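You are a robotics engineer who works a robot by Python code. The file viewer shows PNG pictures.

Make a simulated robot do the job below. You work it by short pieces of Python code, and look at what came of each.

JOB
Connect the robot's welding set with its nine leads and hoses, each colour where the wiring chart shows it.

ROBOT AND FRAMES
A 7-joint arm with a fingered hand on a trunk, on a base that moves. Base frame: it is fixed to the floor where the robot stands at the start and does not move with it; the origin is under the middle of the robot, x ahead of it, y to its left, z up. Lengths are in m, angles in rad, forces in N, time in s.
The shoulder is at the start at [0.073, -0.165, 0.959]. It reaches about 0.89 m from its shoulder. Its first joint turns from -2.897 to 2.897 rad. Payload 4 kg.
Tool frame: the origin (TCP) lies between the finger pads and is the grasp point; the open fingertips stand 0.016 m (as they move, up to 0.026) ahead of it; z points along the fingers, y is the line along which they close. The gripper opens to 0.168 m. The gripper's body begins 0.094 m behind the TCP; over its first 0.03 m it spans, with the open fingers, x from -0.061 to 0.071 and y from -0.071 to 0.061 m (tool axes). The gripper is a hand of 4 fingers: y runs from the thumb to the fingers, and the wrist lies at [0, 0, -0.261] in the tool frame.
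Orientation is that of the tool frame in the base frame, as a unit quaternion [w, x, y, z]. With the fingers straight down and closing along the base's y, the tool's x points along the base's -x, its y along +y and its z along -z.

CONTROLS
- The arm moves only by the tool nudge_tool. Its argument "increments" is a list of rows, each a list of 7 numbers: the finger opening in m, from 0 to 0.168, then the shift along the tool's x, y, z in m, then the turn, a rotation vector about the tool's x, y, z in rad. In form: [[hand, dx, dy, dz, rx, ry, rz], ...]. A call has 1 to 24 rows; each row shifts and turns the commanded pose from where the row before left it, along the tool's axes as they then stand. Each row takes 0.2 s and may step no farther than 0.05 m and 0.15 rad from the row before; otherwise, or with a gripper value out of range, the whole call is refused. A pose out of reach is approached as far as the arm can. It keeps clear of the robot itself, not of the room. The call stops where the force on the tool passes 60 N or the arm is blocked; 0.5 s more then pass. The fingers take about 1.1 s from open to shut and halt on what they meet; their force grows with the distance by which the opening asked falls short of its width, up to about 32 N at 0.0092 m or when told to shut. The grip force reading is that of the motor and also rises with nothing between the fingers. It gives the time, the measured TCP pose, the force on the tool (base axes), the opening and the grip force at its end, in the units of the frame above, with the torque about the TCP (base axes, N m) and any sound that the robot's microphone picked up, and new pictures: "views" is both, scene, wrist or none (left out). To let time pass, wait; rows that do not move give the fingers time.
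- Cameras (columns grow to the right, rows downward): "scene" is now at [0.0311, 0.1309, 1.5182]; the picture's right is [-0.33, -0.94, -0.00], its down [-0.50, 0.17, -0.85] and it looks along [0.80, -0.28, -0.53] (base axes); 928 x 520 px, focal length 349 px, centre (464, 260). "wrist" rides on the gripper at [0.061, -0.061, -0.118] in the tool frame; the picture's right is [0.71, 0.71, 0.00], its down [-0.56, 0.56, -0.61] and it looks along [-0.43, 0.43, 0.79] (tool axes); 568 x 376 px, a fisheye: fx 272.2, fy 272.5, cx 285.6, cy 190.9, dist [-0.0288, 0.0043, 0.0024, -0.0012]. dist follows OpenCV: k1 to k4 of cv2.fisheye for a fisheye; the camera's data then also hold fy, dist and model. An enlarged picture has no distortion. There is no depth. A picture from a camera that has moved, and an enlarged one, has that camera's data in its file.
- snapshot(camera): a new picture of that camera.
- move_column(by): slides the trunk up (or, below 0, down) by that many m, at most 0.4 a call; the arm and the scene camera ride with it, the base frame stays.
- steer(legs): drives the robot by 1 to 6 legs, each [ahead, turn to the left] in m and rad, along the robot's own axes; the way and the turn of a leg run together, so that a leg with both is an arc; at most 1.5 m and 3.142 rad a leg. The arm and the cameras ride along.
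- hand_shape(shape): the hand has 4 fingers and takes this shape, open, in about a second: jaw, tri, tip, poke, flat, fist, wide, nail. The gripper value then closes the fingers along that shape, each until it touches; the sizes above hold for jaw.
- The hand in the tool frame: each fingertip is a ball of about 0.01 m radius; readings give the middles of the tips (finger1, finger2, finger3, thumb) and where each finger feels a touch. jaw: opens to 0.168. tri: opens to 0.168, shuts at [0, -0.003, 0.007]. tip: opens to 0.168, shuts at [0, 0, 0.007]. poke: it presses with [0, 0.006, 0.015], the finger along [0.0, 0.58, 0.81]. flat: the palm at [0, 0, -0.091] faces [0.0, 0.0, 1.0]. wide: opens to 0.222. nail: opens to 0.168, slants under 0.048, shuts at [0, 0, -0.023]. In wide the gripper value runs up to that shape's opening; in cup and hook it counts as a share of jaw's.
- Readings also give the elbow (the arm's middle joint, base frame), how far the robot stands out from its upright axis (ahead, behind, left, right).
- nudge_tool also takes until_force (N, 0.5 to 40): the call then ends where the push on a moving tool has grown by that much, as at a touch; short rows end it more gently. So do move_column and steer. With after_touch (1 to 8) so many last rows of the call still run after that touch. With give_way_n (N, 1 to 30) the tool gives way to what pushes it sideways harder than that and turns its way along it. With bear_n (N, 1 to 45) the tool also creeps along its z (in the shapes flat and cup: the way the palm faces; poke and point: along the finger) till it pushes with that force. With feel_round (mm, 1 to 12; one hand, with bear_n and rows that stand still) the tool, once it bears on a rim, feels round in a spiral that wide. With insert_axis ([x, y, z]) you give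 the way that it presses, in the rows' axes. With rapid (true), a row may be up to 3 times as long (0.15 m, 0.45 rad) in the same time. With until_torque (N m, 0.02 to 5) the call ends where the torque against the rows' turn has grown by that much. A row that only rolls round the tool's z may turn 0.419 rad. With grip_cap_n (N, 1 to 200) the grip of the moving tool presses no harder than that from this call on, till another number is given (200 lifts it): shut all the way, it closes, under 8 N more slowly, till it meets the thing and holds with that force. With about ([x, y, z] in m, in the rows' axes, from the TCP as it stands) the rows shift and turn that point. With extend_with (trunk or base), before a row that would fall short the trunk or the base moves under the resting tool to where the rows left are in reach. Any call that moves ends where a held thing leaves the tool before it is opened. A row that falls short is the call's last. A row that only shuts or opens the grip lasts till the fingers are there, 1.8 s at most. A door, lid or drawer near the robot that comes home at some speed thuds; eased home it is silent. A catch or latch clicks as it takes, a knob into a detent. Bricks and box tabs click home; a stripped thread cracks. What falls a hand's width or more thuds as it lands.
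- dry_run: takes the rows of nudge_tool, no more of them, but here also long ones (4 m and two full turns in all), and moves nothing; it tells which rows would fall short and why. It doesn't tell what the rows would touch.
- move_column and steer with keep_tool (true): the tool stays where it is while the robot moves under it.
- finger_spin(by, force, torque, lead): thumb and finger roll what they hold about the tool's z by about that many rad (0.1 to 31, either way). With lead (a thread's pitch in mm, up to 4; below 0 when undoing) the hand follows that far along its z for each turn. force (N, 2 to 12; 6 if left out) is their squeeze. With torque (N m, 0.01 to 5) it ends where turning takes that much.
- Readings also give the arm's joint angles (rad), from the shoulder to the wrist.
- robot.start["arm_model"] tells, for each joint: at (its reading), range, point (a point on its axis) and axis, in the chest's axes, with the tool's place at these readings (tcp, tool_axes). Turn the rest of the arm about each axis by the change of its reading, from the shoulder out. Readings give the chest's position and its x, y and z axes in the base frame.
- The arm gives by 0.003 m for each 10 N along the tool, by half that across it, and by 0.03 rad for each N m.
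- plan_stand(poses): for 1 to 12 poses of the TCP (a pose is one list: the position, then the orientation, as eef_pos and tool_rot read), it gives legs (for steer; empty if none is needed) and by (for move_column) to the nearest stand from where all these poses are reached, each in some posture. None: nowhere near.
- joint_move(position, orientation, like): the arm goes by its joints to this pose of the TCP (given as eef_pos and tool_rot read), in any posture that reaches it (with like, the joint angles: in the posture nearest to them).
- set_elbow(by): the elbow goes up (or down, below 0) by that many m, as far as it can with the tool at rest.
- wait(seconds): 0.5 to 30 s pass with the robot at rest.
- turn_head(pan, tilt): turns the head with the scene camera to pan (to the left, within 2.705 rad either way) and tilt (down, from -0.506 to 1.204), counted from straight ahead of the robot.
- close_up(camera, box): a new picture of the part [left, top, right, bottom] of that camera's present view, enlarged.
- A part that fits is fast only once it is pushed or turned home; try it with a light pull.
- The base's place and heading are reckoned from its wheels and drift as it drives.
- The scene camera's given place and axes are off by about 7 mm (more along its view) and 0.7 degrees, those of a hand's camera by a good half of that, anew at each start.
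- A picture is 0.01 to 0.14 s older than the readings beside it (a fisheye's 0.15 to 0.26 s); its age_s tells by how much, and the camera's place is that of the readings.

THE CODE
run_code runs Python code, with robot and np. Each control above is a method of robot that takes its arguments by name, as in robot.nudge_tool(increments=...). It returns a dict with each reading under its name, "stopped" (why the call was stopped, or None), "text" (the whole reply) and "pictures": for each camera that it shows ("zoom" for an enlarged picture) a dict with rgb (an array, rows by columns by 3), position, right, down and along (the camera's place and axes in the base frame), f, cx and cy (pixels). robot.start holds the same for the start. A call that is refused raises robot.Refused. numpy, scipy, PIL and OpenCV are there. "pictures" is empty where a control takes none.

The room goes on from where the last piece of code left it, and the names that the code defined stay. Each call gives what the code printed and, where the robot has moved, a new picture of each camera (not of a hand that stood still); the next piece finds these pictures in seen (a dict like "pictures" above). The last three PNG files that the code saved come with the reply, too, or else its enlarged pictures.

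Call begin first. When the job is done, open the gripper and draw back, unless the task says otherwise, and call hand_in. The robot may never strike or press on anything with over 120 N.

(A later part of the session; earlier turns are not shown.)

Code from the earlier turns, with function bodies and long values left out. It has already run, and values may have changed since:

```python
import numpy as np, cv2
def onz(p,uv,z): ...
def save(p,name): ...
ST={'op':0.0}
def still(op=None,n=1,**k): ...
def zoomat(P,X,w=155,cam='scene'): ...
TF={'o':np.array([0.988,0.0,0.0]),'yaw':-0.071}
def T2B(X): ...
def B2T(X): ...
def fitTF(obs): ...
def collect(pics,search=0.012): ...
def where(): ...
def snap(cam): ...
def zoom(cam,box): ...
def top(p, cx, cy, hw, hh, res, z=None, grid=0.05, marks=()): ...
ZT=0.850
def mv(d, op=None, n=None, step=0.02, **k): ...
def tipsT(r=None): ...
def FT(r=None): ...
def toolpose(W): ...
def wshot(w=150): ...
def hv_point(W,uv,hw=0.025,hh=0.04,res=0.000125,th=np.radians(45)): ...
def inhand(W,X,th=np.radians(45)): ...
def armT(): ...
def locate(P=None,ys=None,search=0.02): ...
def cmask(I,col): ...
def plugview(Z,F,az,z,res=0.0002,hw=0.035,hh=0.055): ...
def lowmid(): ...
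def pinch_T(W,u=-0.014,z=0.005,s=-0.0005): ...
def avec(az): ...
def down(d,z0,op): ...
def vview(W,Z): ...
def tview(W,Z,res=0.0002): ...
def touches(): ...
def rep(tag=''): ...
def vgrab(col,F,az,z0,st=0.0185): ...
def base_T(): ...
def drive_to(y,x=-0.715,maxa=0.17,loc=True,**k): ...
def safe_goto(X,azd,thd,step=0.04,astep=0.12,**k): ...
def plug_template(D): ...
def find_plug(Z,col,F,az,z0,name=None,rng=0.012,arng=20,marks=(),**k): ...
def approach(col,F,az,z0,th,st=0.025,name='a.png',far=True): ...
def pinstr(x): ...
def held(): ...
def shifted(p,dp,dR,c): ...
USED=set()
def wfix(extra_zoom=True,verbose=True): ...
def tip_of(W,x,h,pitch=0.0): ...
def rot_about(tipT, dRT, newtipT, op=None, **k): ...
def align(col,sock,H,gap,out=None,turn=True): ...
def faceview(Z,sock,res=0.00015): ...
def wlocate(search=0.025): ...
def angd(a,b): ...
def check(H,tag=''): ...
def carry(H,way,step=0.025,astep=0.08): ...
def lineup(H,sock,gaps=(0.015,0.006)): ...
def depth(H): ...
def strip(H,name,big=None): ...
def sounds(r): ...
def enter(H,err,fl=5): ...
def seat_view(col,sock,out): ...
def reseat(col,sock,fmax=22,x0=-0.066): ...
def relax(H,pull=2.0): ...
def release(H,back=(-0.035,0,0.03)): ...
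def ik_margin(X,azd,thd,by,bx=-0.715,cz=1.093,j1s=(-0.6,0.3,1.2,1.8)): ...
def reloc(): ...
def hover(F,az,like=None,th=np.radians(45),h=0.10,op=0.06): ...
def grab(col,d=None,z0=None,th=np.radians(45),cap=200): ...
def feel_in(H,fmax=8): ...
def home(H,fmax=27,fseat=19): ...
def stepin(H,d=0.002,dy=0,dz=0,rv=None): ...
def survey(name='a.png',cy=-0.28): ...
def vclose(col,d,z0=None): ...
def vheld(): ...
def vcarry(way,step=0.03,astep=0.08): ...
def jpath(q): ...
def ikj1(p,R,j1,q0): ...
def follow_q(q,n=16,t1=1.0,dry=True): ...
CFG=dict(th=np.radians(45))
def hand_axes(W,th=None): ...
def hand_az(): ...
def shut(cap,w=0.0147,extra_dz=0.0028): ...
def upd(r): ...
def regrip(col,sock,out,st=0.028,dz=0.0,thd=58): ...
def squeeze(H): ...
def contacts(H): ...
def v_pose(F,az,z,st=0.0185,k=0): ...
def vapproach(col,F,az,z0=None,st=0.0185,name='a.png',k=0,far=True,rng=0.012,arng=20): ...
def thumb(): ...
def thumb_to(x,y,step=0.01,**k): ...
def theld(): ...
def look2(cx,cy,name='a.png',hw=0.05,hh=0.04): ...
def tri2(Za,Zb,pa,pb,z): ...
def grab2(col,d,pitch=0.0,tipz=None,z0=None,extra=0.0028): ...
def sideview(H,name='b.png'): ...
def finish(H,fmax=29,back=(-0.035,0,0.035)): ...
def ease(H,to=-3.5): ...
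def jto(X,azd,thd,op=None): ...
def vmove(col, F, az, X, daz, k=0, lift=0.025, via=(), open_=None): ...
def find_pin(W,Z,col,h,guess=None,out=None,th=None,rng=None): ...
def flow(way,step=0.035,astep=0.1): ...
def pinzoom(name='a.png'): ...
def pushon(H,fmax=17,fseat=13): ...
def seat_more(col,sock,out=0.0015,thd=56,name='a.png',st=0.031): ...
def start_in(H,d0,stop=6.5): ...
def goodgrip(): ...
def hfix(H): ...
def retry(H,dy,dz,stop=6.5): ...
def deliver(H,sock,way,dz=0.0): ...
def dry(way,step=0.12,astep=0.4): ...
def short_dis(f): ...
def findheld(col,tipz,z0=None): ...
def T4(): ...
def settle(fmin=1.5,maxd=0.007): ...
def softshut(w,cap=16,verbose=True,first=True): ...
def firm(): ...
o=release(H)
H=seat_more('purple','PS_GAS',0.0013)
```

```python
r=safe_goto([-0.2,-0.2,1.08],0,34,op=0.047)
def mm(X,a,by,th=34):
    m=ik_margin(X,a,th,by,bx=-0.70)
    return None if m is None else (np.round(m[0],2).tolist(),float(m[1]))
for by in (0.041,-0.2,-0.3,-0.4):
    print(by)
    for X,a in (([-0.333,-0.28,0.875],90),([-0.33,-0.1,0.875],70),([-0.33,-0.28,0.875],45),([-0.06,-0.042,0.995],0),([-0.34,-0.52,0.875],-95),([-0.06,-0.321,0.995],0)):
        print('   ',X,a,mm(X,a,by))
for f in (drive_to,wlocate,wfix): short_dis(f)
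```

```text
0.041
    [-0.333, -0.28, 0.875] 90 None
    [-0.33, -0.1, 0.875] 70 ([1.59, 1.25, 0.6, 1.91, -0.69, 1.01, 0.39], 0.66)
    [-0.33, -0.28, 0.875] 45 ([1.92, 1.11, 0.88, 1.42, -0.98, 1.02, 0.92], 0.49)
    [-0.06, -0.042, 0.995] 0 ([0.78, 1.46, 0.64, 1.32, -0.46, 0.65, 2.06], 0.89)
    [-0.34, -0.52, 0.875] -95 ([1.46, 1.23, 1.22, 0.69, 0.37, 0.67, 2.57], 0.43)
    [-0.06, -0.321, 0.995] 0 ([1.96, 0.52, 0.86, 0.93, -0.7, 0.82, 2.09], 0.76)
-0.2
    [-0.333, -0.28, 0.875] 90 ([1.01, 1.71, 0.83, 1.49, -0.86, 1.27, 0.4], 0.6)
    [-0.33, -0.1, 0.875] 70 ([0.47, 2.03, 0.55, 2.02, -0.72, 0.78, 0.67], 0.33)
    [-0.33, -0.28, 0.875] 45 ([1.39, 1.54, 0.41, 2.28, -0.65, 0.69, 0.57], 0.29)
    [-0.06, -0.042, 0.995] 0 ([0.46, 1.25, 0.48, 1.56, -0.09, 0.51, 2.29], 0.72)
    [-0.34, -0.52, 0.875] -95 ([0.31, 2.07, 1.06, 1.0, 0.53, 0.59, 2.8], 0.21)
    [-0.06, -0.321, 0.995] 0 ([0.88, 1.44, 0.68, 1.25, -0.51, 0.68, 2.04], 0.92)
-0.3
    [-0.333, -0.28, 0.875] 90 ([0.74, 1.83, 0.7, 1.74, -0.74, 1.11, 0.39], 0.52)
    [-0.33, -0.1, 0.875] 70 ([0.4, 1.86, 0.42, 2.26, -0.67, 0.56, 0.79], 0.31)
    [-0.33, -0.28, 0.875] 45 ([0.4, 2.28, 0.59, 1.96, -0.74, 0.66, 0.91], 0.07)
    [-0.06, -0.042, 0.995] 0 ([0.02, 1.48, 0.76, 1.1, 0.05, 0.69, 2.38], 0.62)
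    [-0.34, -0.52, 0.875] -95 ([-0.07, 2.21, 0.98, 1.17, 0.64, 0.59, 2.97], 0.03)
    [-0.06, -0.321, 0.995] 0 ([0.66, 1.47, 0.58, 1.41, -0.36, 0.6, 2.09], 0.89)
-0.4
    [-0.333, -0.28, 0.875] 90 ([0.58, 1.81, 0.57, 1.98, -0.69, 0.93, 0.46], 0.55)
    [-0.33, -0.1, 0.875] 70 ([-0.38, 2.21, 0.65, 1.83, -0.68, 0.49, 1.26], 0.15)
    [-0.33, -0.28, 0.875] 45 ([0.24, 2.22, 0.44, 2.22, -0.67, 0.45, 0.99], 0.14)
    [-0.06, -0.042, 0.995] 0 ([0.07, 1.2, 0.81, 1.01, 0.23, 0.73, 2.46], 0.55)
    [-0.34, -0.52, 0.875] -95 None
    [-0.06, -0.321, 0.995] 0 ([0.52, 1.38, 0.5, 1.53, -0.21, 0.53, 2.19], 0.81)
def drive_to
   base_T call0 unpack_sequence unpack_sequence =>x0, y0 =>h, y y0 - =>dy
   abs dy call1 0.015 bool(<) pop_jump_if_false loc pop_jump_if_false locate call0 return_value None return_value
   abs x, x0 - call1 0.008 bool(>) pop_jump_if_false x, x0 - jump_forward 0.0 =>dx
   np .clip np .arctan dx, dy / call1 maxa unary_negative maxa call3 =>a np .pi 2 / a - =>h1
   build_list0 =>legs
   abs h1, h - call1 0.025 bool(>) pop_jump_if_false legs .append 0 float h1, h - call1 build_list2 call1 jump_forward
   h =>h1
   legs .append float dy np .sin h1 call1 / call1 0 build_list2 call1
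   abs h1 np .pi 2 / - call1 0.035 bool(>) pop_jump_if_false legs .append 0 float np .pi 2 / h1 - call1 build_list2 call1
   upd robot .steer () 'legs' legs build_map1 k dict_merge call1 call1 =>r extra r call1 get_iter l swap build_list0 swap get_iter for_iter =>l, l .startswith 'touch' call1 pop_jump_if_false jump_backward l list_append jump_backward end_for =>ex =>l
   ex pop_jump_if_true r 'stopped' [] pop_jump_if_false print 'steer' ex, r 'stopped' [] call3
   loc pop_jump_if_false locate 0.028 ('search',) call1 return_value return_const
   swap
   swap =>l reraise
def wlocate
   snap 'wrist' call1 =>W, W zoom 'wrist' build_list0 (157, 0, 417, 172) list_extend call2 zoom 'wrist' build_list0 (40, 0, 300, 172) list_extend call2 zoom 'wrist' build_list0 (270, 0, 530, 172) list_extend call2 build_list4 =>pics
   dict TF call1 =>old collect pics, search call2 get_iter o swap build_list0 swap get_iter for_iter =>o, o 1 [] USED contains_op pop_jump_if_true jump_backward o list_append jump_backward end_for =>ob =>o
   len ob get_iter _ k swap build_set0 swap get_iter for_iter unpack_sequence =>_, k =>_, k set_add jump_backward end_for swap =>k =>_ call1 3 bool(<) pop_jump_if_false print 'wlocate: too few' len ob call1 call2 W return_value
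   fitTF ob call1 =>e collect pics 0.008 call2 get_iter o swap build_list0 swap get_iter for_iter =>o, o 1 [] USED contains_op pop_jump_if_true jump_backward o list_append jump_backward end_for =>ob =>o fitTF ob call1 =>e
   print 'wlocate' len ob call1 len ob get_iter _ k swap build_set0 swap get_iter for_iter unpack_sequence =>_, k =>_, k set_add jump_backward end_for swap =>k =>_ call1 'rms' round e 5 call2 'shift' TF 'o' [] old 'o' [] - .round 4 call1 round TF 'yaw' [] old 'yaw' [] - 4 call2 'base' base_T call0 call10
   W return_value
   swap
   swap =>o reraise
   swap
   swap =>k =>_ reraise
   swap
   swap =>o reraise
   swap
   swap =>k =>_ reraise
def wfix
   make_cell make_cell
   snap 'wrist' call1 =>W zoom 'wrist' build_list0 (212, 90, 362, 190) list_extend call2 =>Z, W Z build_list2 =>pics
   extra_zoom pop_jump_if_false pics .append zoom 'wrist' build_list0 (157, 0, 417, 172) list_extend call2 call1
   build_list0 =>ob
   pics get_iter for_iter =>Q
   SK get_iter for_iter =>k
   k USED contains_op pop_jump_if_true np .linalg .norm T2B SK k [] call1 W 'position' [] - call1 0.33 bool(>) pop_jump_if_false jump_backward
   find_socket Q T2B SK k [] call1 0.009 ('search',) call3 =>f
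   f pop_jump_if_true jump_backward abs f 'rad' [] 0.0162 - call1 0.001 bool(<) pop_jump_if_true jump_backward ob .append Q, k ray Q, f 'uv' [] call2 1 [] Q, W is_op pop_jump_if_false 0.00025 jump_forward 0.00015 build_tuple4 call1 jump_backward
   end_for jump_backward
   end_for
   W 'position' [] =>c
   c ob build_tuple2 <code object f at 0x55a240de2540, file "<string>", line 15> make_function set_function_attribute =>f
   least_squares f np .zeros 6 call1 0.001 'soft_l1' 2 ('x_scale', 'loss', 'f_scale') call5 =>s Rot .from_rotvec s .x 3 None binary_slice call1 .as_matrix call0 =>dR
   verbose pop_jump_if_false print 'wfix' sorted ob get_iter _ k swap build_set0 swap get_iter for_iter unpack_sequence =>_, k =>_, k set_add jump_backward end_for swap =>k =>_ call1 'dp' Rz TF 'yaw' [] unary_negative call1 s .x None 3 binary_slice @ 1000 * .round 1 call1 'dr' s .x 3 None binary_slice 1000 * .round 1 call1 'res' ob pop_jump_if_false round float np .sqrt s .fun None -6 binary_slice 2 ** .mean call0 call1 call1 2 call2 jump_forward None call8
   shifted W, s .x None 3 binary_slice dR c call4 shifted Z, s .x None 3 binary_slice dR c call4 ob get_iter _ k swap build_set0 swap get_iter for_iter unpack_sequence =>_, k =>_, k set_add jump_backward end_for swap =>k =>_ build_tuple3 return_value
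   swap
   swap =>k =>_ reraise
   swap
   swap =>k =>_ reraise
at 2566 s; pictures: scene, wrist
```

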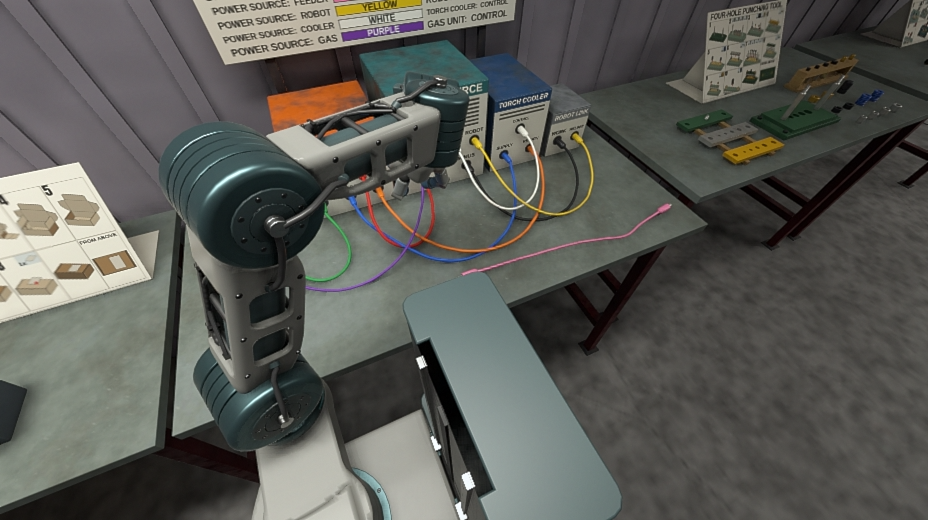

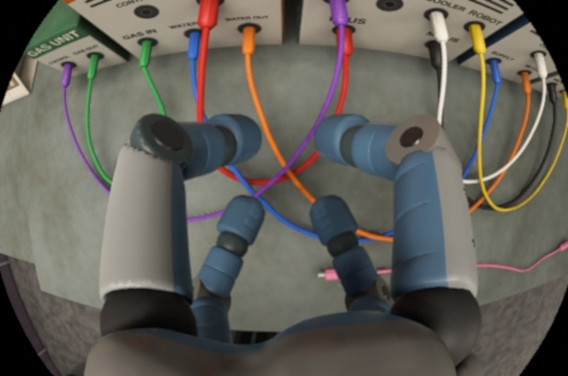

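```python
r=safe_goto([-0.2,0.04,1.09],0,34)
b=base_T(); print(b)
drive_to(-0.18,x=b[0][0],loc=False)
print(base_T()); where()
def wpics():
    W=snap('wrist')
    return [W,zoom('wrist',[157,0,417,172]),zoom('wrist',[40,0,300,172]),zoom('wrist',[270,0,530,172])]
r=safe_goto([-0.17,-0.18,1.08],0,45); still(n=1)
pics=wpics()
ob=[o for o in collect(pics,0.02) if o[1] not in USED]
print([(o[1]) for o in ob]); print(ob[0][2:] if ob else None)
short_dis(fitTF); short_dis(collect)
```

```text
(array([-0.7012,  0.0407]), np.float64(1.5759272030435953))
(array([-0.699 , -0.1823]), np.float64(1.5784445716267972))
tcp T [-0.1976 -0.1828  1.0919] zaxis [ 0.558  0.004 -0.83 ] q [0.984, 1.361, -0.162, 2.023, -0.564, 0.75, 2.089] F [-0.3 -0.2 -0.1] op 0.0464 0.0 chestT [-0.699 -0.182  1.087]
['WF_CONTROL', 'PS_FEEDER', 'WF_CONTROL', 'PS_FEEDER', 'WF_CONTROL', 'PS_FEEDER']
(array([164.9665,  55.4357]),)
def fitTF
   make_cell
   obs build_tuple1 <code object f at 0x55a240086e10, file "<string>", line 4> make_function set_function_attribute =>f
   least_squares f build_list0 TF 'o' [] None 2 binary_slice list_extend TF 'yaw' [] list_append 'soft_l1' 0.001 ('loss', 'f_scale') call4 =>s
   np .array s .x 0 [] s .x 1 [] 0 build_list3 call1 TF 'o' => s .x 2 [] TF 'yaw' =>
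   np .sqrt s .fun 2 ** .mean call0 call1 return_value
def collect
   build_list0 =>obs
   pics get_iter for_iter =>Z
   SK get_iter for_iter =>k
   find_socket Z T2B SK k [] call1 search ('search',) call3 =>f
   f pop_jump_if_true jump_backward abs f 'rad' [] 0.0165 - call1 0.0012 bool(<) pop_jump_if_true jump_backward obs .append Z, k f 'uv' [] build_tuple3 call1 jump_backward
   end_for jump_backward
   end_for
   obs return_value
at 2571 s; pictures: scene, wrist, 3146_zoom.png, 3147_zoom.png, 3148_zoom.png
```

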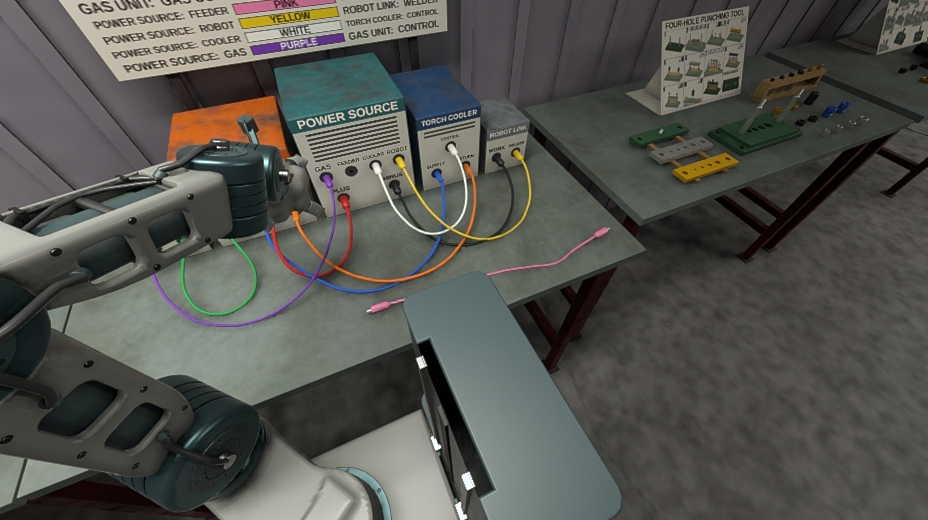

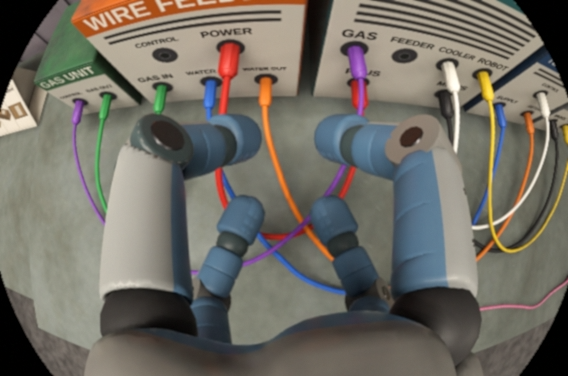

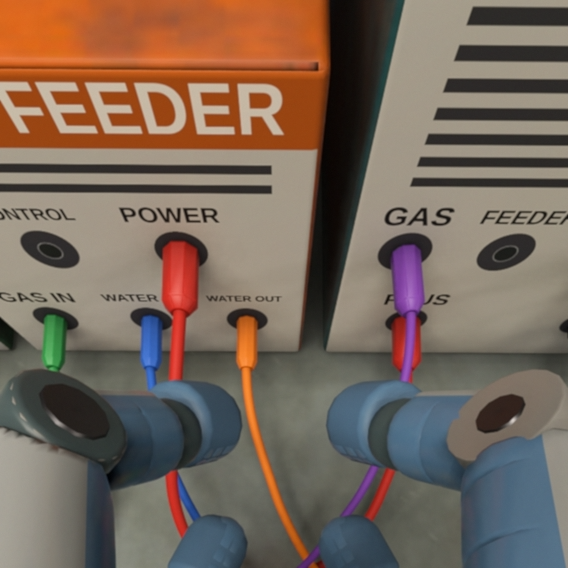

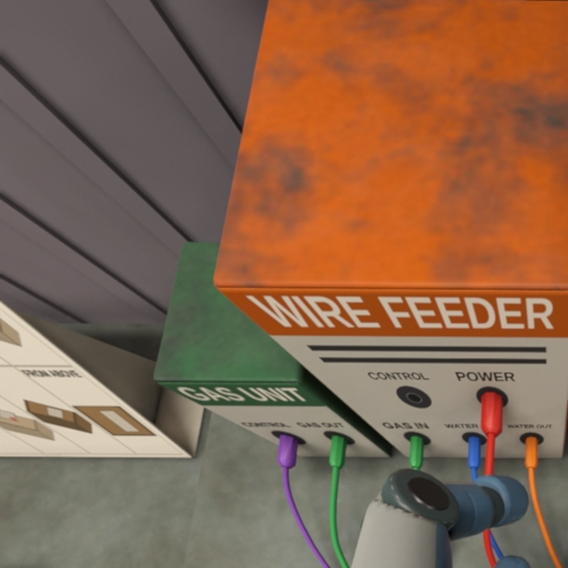

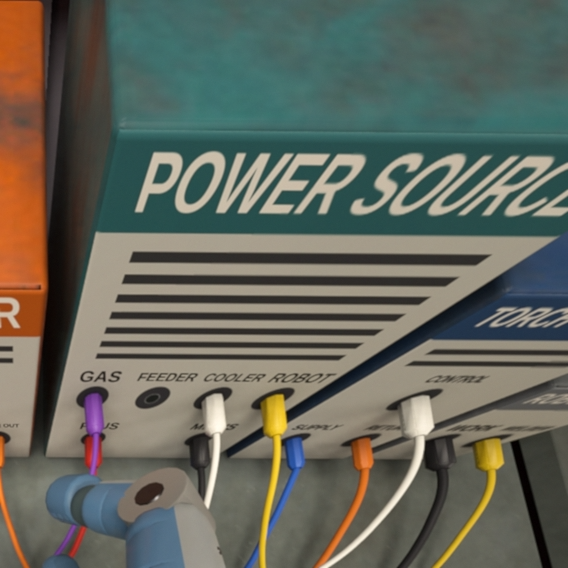

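```python
old=dict(TF); e=fitTF(ob); print(e,TF['o']-old['o'],TF['yaw']-old['yaw'],base_T())
P=snap('scene')
Z=zoomat(P,T2B([-0.333,-0.27,ZT]),w=100)
F,az,info=find_plug(Z,'pink',np.array([-0.333,-0.26]),np.radians(90),ZT,'a.png')
print(F,np.degrees(az),info)
way=[([-0.26,-0.22,1.05],30,36),([-0.333,-0.28,0.98],np.degrees(az),34)]
dry(way+[([-0.333,-0.28,0.872],np.degrees(az),34)])
```

```text
0.0003666583305389521 [-0.0001  0.0014  0.    ] -0.0005488023862971758 (array([-0.6987, -0.1841]), np.float64(1.5798987895396963))
[-0.3342 -0.2606  0.8583] 88.44925244095029 {'score': np.float64(0.78)}
[0, 0, 1, 1, 1, 2] every row is in reach
at 2571 s; pictures: scene, wrist, a.png
```

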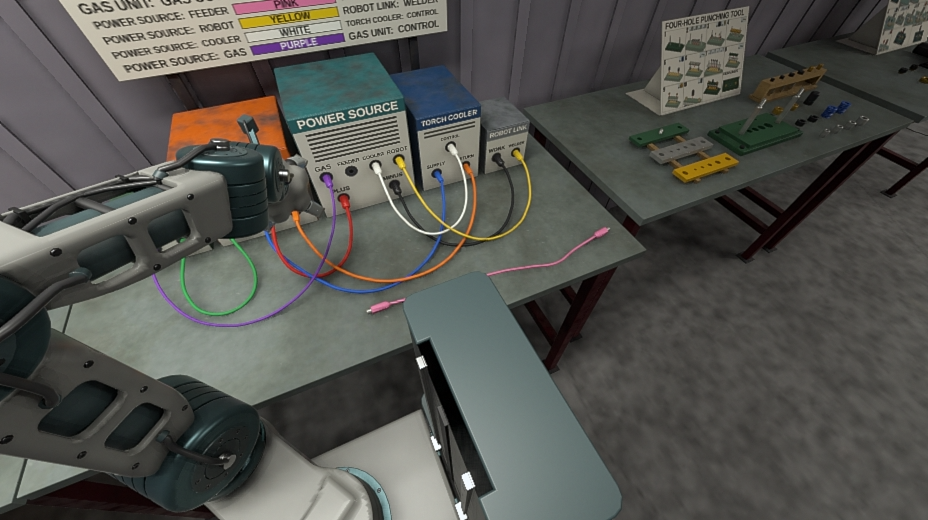

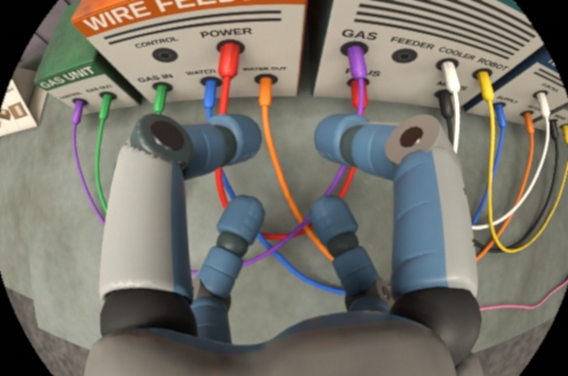

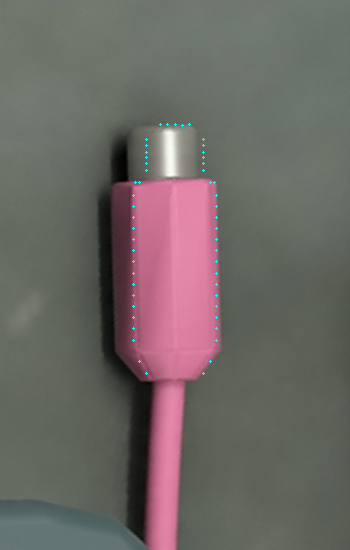

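```python
r=flow(way); where()
if r is not None and not r['stopped']:
    F,az,d=approach('pink',F,az,ZT,np.radians(34),st=0.029,far=True)
    where()
```

```text
tcp T [-0.3327 -0.2795  0.98  ] zaxis [ 0.019  0.566 -0.824] q [1.548, 1.234, 0.456, 1.754, -1.251, 1.333, 0.787] F [-0.6  1.  -0.4] op 0.0464 0.1 chestT [-0.699 -0.185  1.086]
far [-0.335  -0.2602  0.8583] 90.2 {'score': np.float64(0.95)}
near [-0.3335 -0.2591  0.8583] 90.0 {'score': np.float64(1.01)} d [-0.001   0.0011 -0.0297]
tcp T [-0.3346 -0.28    0.9002] zaxis [-0.006  0.559 -0.829] q [1.258, 1.496, 0.674, 1.649, -0.838, 1.283, 0.361] F [-0.2 -0.2 -0.4] op 0.0455 0.1 chestT [-0.699 -0.185  1.086]
at 2578 s; pictures: scene, wrist, a.png
```

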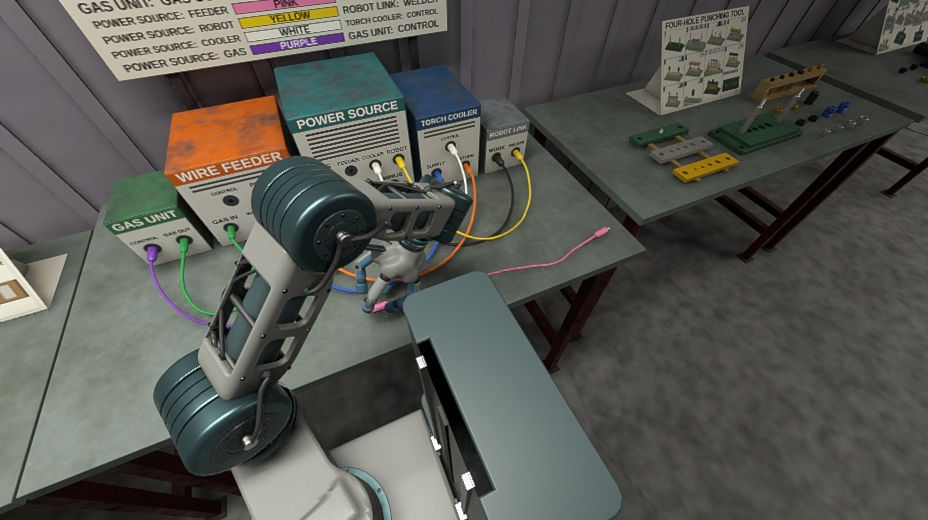

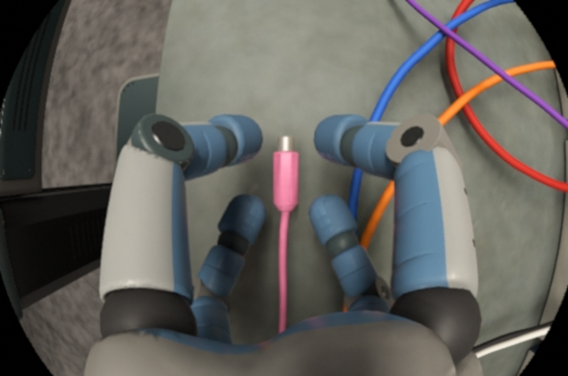

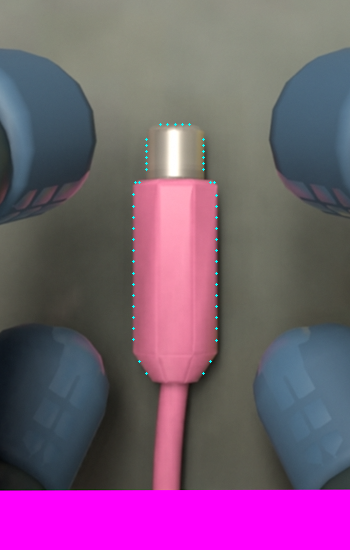

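```python
down(d,ZT,0.0166*1.42+0.0125); print('down',(tipsT()[1:3,2]-ZT).round(4),FT().round(1))
settle(fmin=2.0)
softshut(0.0166,16)
firm()
H=findheld('pink',0.0083)
mv([0,0,0.025],n=2); rep('lifted')
```

```text
down [0.0111 0.0108] [0.1 0.5 1.1]
settled op 0.0371 gf 0.0 r/z [(27.9, 6.0), (27.1, 5.6), (27.0, 6.7), (27.1, 5.9)] usz [None, (-24.0, -15.9, 16.6), (-23.6, 16.1, 17.0), None] []
   h [0.0113 0.0106] 3.6
op0.0329 op 0.0354 gf 5.2 r/z [(21.6, 4.2), (21.6, 5.1), (23.0, 4.7), (21.9, 5.1)] usz [None, (-15.0, -8.2, 4.8), (-16.4, 8.2, 4.3), None] []
   h [0.0125 0.0122] [-0.  -0.9 -1. ]
cap8 op 0.033 gf 8.0 r/z [(16.0, 2.0), (21.3, 5.7), (23.0, 4.7), (19.3, 3.9)] usz [None, (-14.4, -7.4, 5.4), (-15.8, 9.0, 4.0), None] []
cap16 op 0.032 gf 15.9 r/z [(8.7, -2.8), (20.8, 3.9), (22.2, 3.6), (12.7, 1.0)] usz [None, (-14.9, -6.9, 3.5), (-15.8, 8.3, 4.1), None] []
cap24 op 0.0315 gf 23.5 r/z [(5.5, -3.2), (20.8, 3.9), (21.2, 3.9), (12.5, 0.7)] usz [None, (-13.2, -8.2, 4.2), (-14.4, 9.5, 4.9), None] []
cap200 op 0.0308 gf 31.8 r/z [(5.2, -4.5), (18.6, 4.1), (21.2, 3.9), (11.9, -1.0)] usz [None, (-13.8, -7.3, 3.5), (-15.3, 9.2, 3.7), None] []
h -0.018 a 34.1 s -0.5 yaw 0.5 sc 1.000 0.76 F [ 0.3 -0.4 -0.8]
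lifted op 0.0308 gf 32.0 r/z [(5.2, -4.5), (18.6, 4.1), (21.2, 3.9), (11.9, -1.0)] usz [None, (-13.9, -7.8, 4.3), (-14.1, 9.5, 4.2), None] []
at 2595 s; pictures: scene, wrist, 3180_zoom.png
```

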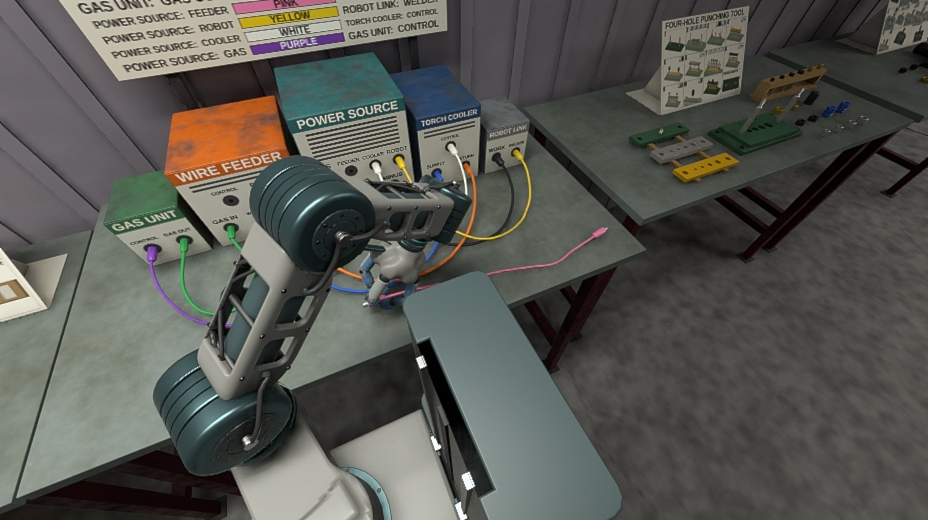

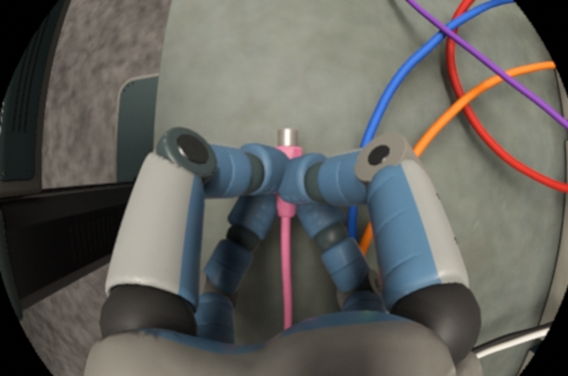

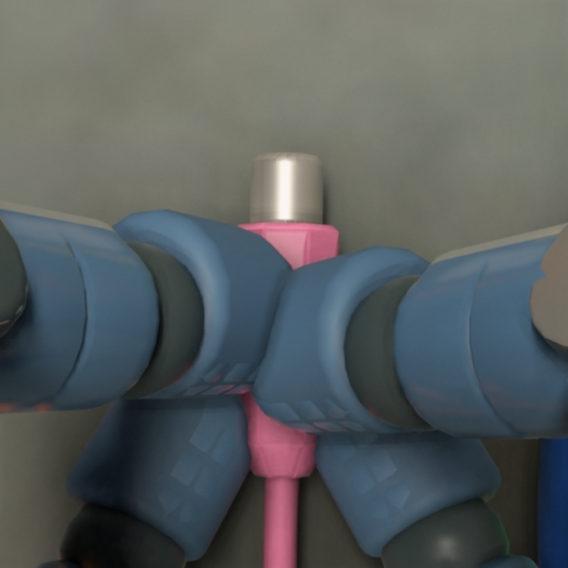

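```python
hfix(H)
thd=np.degrees(CFG['th'])
r=flow([([-0.335,-0.21,0.96],80,thd),([-0.31,-0.12,1.005],50,thd)],step=0.025,astep=0.08)
rep('mid')
if r is not None and held():
    r=flow([([-0.24,-0.065,1.005],20,thd),([-0.14,-0.043,1.0],2,thd)],step=0.025,astep=0.08)
    print(check(H)); where()
```

```text
h -0.018 by contacts -0.0161
mid op 0.0307 gf 32.0 r/z [(5.2, -4.5), (18.6, 4.1), (21.2, 3.9), (11.9, -1.0)] usz [None, (-13.5, -7.6, 4.2), (-14.6, 9.1, 4.7), None] []
 op 0.0307 gf 31.7 r/z [(5.2, -4.5), (18.6, 4.1), (21.2, 3.9), (11.9, -1.0)] usz [None, (-13.3, -8.9, 3.9), (-15.1, 9.8, 4.6), None] []
      a 33.7 s -0.2 yaw 0.3 sc 1.000 0.93
True
tcp T [-0.1407 -0.0418  1.0003] zaxis [ 0.558  0.021 -0.83 ] q [0.616, 1.187, 0.115, 2.032, -0.159, 0.414, 2.206] F [-0.7 -0.9  0.6] op 0.0307 31.7 chestT [-0.699 -0.185  1.086]
at 2604 s; pictures: scene, wrist, 3188_zoom.png
```

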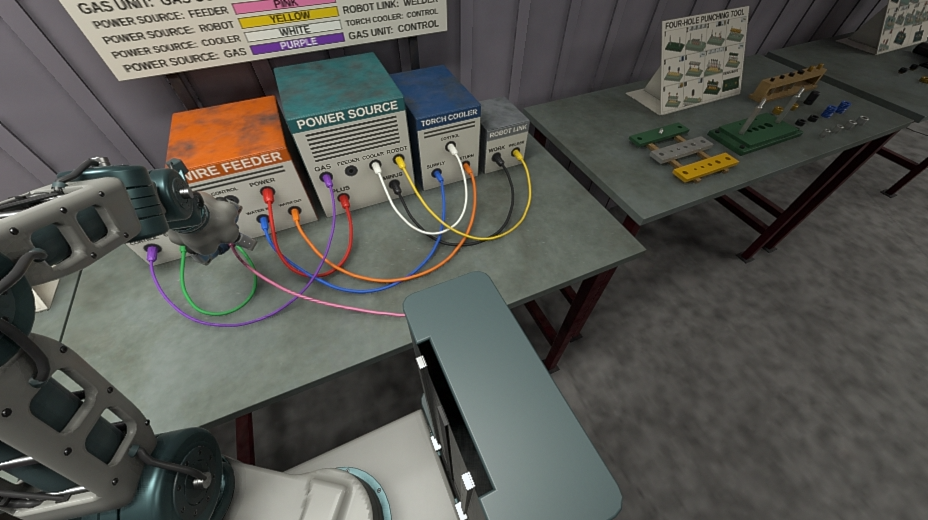

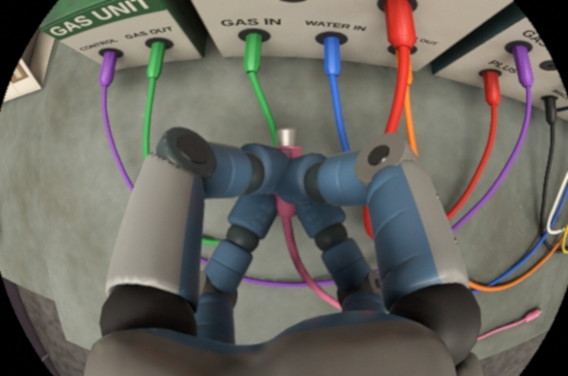

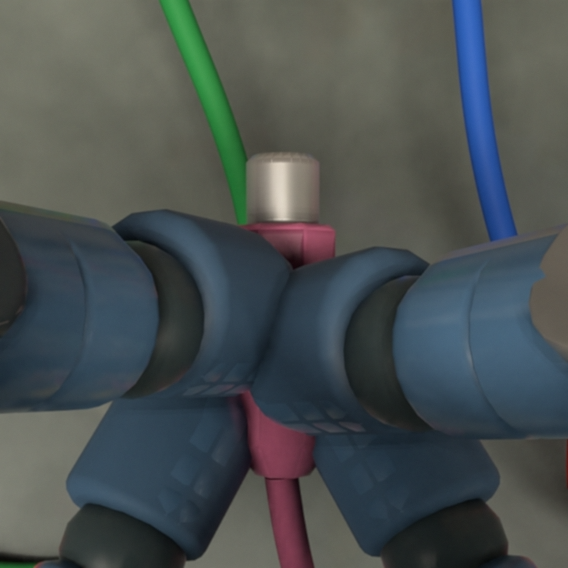

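```python
W=snap('wrist'); print('R plug',B2T(onz(W,(530,316),ZT+0.008)))
d0=deliver(H,'WF_CONTROL',[])
print(d0)
dd=start_in(H,d0); pinzoom()
```

```text
R plug [-0.3673 -0.5034  0.858 ]
arrived op 0.0307 gf 31.9 r/z [(5.2, -4.5), (18.6, 4.1), (21.2, 3.9), (11.9, -1.0)] usz [None, (-13.6, -7.3, 4.3), (-15.5, 9.0, 4.1), None] []
wfix ['WF_CONTROL'] dp [0.8 0.2 0.2] dr [ 0.2 -2.1  0.1] res 0.31
 pin a 34.2 s 0.3 yaw 0.3 sc 1.008 sc 0.95 tip-sock mm [-22.7  -0.2   0.9] axis [ 1.     0.016 -0.002] seen
wfix ['WF_CONTROL'] dp [-0.6 -0.6 -0.1] dr [-1.4  1.7 -0.4] res 0.57
 pin a 33.7 s 0.4 yaw 0.6 sc 1.003 tip-sock [-13.8  -0.3  -1.3] True
enter [ 2.4  1.7 -1.9] [-0.2 -0.8 -0.7] []
 op 0.0307 gf 32.3 r/z [(5.2, -4.5), (18.6, 4.1), (21.2, 3.9), (11.9, -1.0)] usz [None, (-13.8, -7.0, 4.4), (-15.1, 9.1, 4.2), None] []
   contact [-40.1  -5.9   5. ]
   contact [-41.4  10.2   4.5]
2.395657212769728
   [ 4.3  1.8 -3.2] [-4.  -1.  -0.2] M [-0.    0.02] [18.6, 21.2] 32.2 -xx-
   [ 5.4  1.1 -1.3] [-3.8 -0.8 -0.7] M [-0.01  0.03] [18.6, 21.2] 31.7 -xx-
   [ 6.9  1.2 -1.6] [-6.4 -0.6  0.1] M [-0.04  0.06] [18.6, 21.2] 31.7 -xx-
at 2621 s; pictures: scene, wrist, a.png
```

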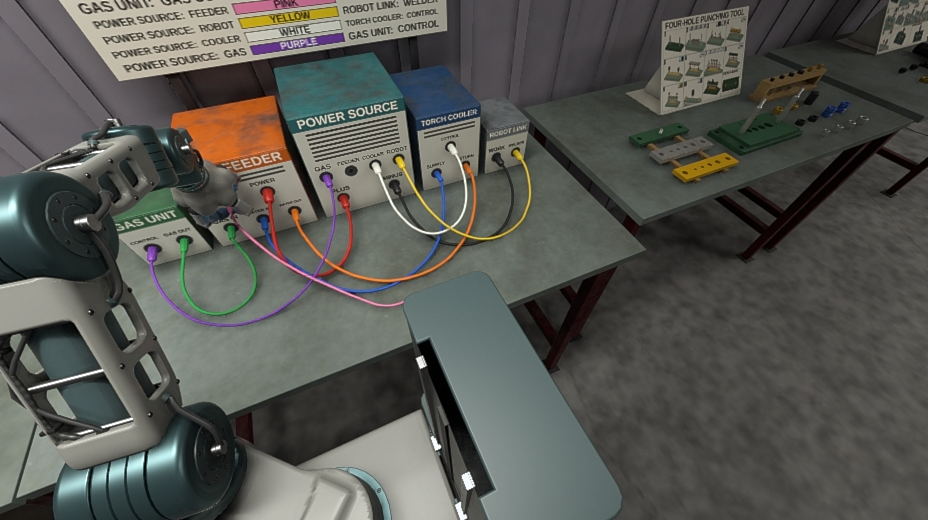

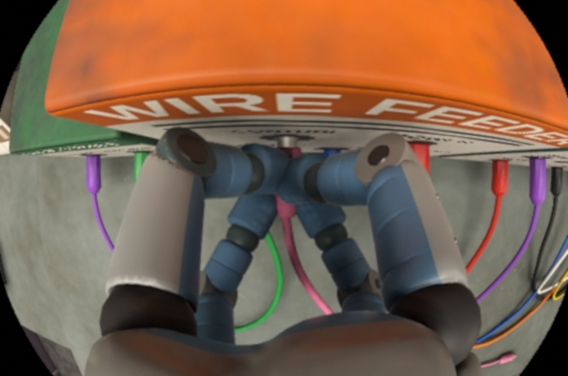

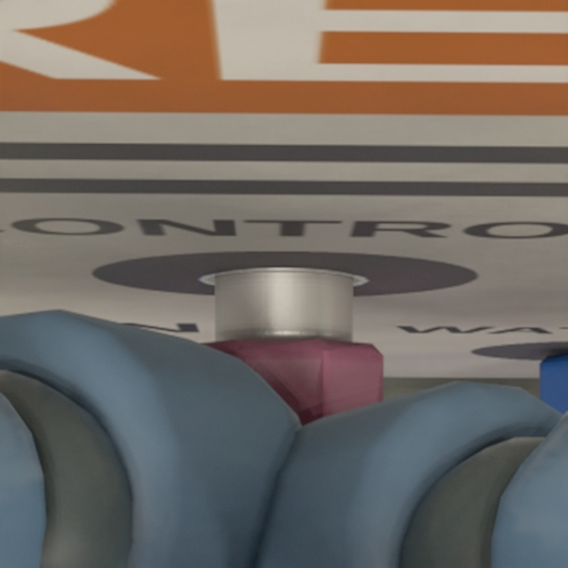

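```python
pushon(H,fmax=14,fseat=11); pinzoom(); rep()
```

```text
[ 8.4  1.7 -1.5] [-9.7 -0.9 -0.3] M [-0.06 -0.01] [18.6, 21.2] 32.2 -xx-
   [10.7  0.1 -0.9] [-9.  -0.5 -0. ] M [0.02 0.03] [18.6, 21.2] 31.9 -xx-
   [ 2626.9 heard: snap ]
   [11.8  1.4 -1.8] [-10.5  -0.6   0.2] M [-0.07 -0.01] [18.6, 21.2] 31.8 -xx-
   [12.1  1.3 -2. ] [-14.5  -0.8  -0.8] M [-0.08  0.07] [18.6, 21.2] 31.8 -xx-
snap True
 op 0.0308 gf 31.8 r/z [(5.2, -4.5), (18.6, 4.1), (21.2, 3.9), (11.9, -1.0)] usz [None, (-13.6, -8.2, 4.2), (-15.1, 9.4, 3.7), None] []
at 2629 s; pictures: scene, wrist, a.png
```

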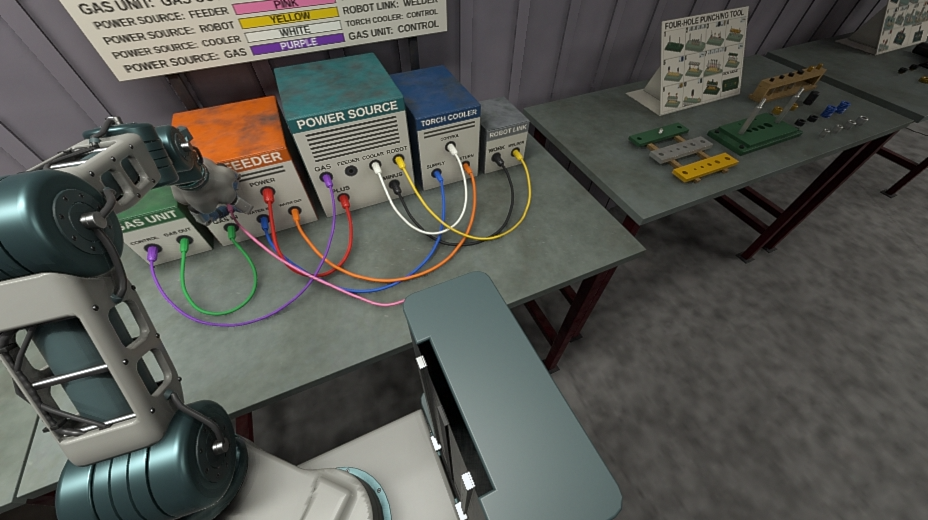

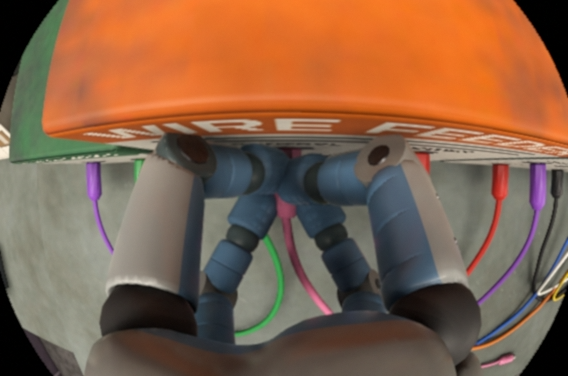

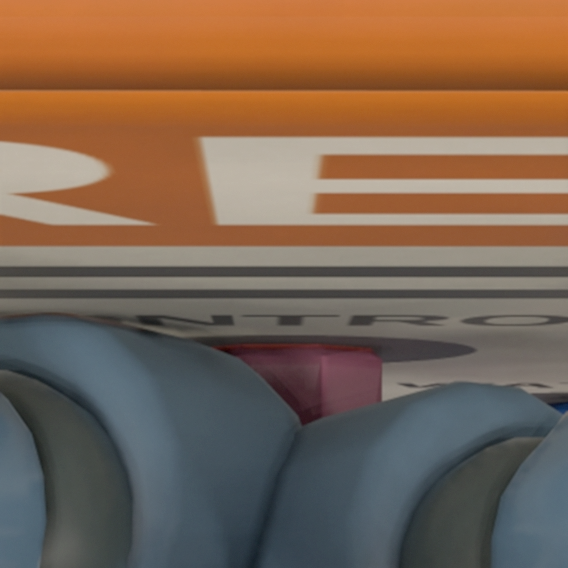

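```python
ease(H,-2)
print(relax(H))
o=release(H); save(o,'a.png')
```

```text
pull [11.8  1.7 -1.6] [2.3 0.6 0.3]
True
   !! STOPPED stopped in row 2: the held thing left the tool; the commanded pose is now the measured one
   ! stopped in row 2: the held thing left the tool; the commanded pose is now the measured one
release [-5.1 -0.6  1.1] [-0.1  1.2 -0.4] [-0.3  0.3  0.3] []
at 2642 s; pictures: scene, wrist, a.png
```

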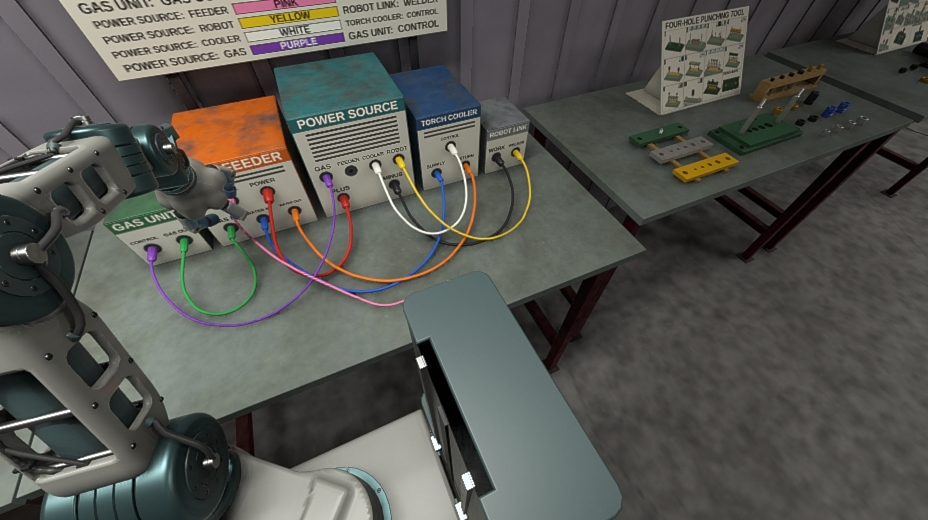

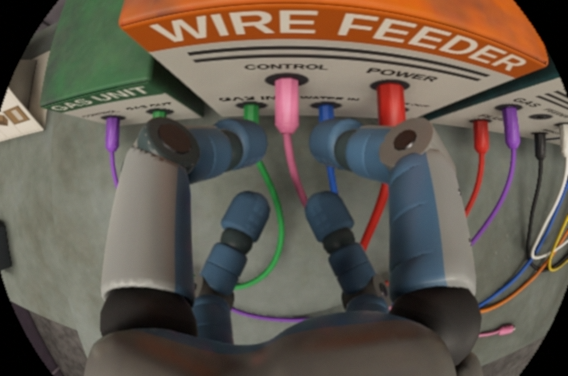

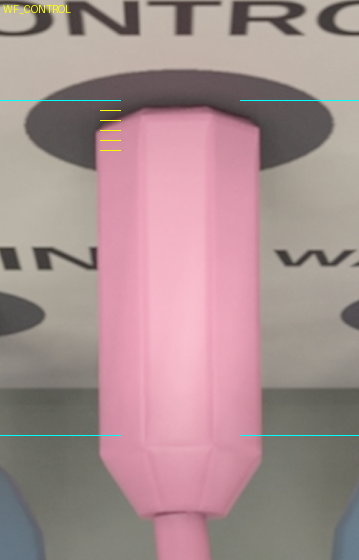

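```python
W=snap('wrist'); Xr=B2T(onz(W,(505,329),ZT+0.008)); print('R plug',Xr)
print(mm([Xr[0],Xr[1]+0.005,0.875],-95,-0.184))
still(0.047,1)
way=[([-0.2,-0.1,1.08],-5,34),([-0.3,-0.3,1.05],-45,34),([Xr[0],Xr[1]+0.02,1.0],-80,34)]
dry(way)
r=flow(way); where()
W=snap('wrist'); im=top(W,Xr[0],Xr[1],0.1,0.12,0.0004,z=ZT+0.008); save(im,'a.png')
```

```text
R plug [-0.3514 -0.4553  0.858 ]
([0.04, 2.22, 1.01, 1.1, 0.58, 0.58, 2.89], 0.11)
[0, 0, 1, 1, 2, 2] every row is in reach
tcp T [-0.3535 -0.4364  1.0022] zaxis [ 0.097 -0.551 -0.829] q [0.988, 1.475, 0.101, 2.056, 0.305, 0.433, 2.663] F [ 0.2  0.4 -0.2] op 0.0466 0.2 chestT [-0.698 -0.184  1.088]
at 2647 s; pictures: scene, wrist, a.png
```

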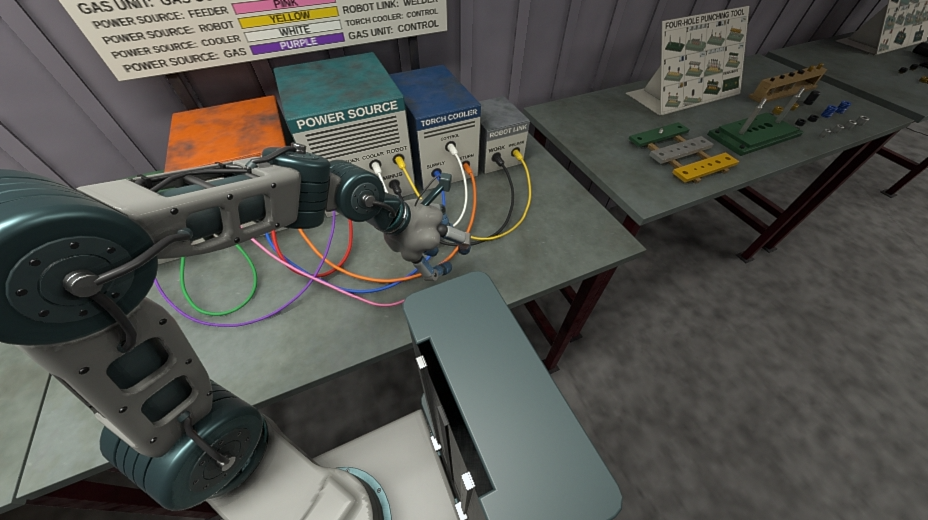

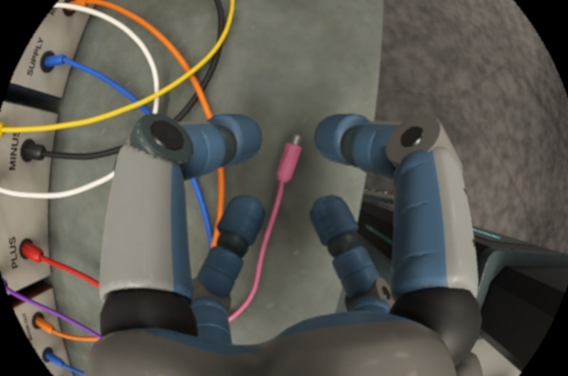

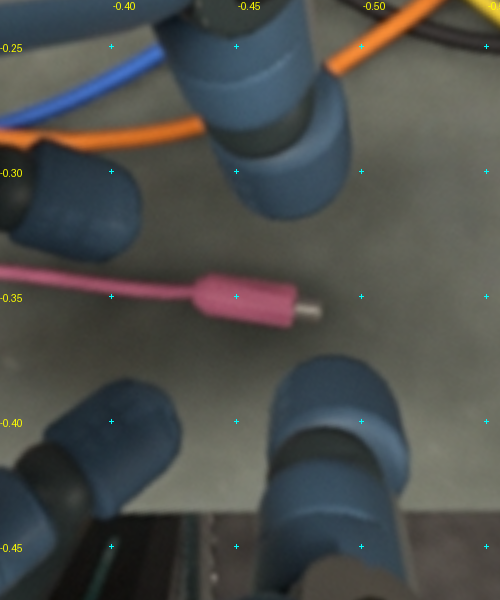

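```python
W,Z=wshot(170)
F,az,info=find_plug(Z,'pink',np.array([-0.354,-0.473]),np.radians(-98),ZT,'a.png')
print(F,np.degrees(az),info)
azd=np.degrees(az)
G=F[:2]-0.02*avec(az)[:2]
print(mm([G[0],G[1],0.872],azd,-0.184))
dry([([G[0],G[1],0.95],azd,34),([G[0],G[1],0.87],azd,34)])
dry([([G[0],G[1],0.95],azd-3,34),([G[0],G[1],0.868],azd-3,34)])
```

```text
[-0.3543 -0.4716  0.8583] -98.84002960417467 {'score': np.float64(0.87)}
([0.1, 2.16, 1.03, 1.09, 0.62, 0.6, 2.92], 0.08)
[0, 1] every row is in reach
[0, 1] every row is in reach
at 2647 s; pictures: scene, wrist, a.png
```

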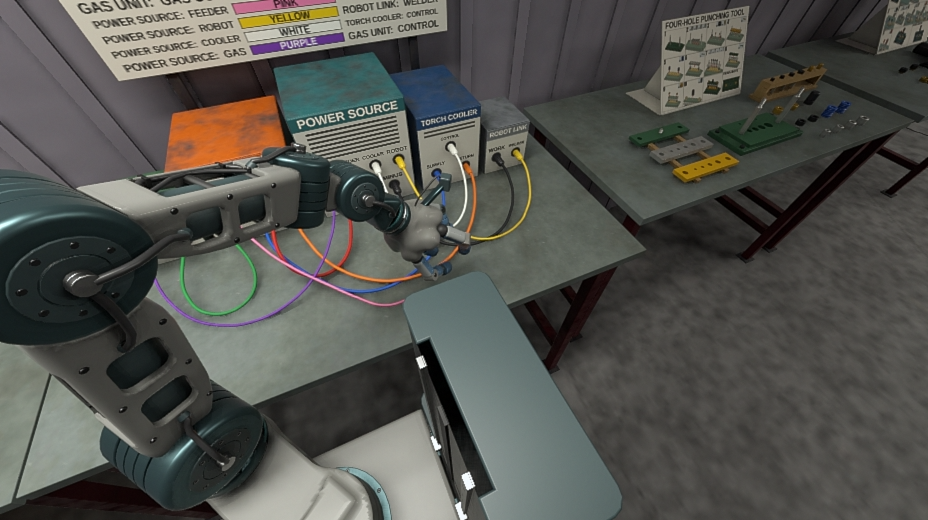

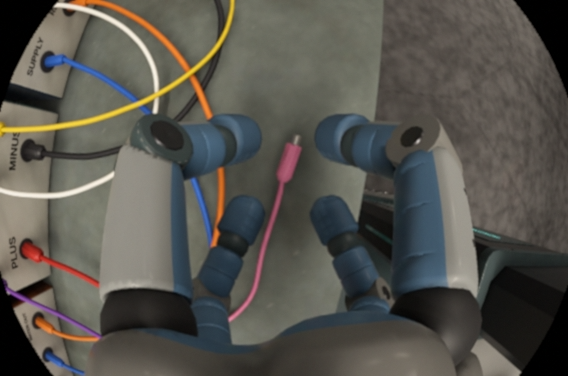

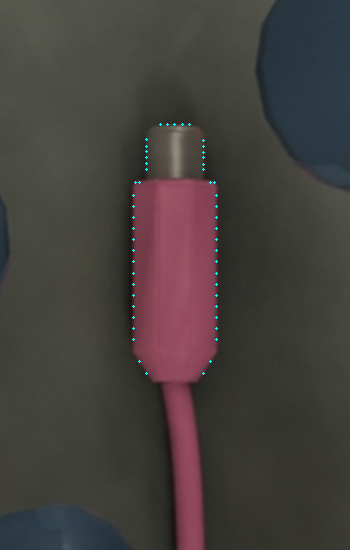

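```python
r=safe_goto([G[0],G[1],0.96],azd,34); where(); print('elbow',B2T(np.array(ST['r']['elbow'])) if 'elbow' in ST['r'] else list(ST['r'].keys()))
F,az,d=approach('pink',F,az,ZT,np.radians(34),st=0.029,far=True)
where(); print('elbow',B2T(np.array(ST['r']['elbow'])) if 'elbow' in ST['r'] else None)
```

```text
tcp T [-0.35   -0.4503  0.9576] zaxis [-0.081 -0.553 -0.829] q [1.009, 1.332, 0.333, 1.934, 0.532, 0.445, 2.983] F [-0.4 -0.1 -0.1] op 0.0466 0.0 chestT [-0.699 -0.184  1.088]
elbow [-0.4688 -0.1161  1.325 ]
far [-0.3536 -0.47    0.8583] -98.8 {'score': np.float64(0.93)}
near [-0.3539 -0.4704  0.8583] -98.8 {'score': np.float64(1.01)} d [-0.0013 -0.002  -0.0288]
tcp T [-0.3499 -0.4502  0.9001] zaxis [-0.081 -0.553 -0.829] q [0.771, 1.581, 0.562, 1.775, 0.51, 0.38, 3.009] F [ 0.7  0.7 -0.1] op 0.0452 0.1 chestT [-0.699 -0.184  1.08 ]
elbow [-0.4606 -0.124   1.2842]
at 2651 s; pictures: scene, wrist, a.png
```

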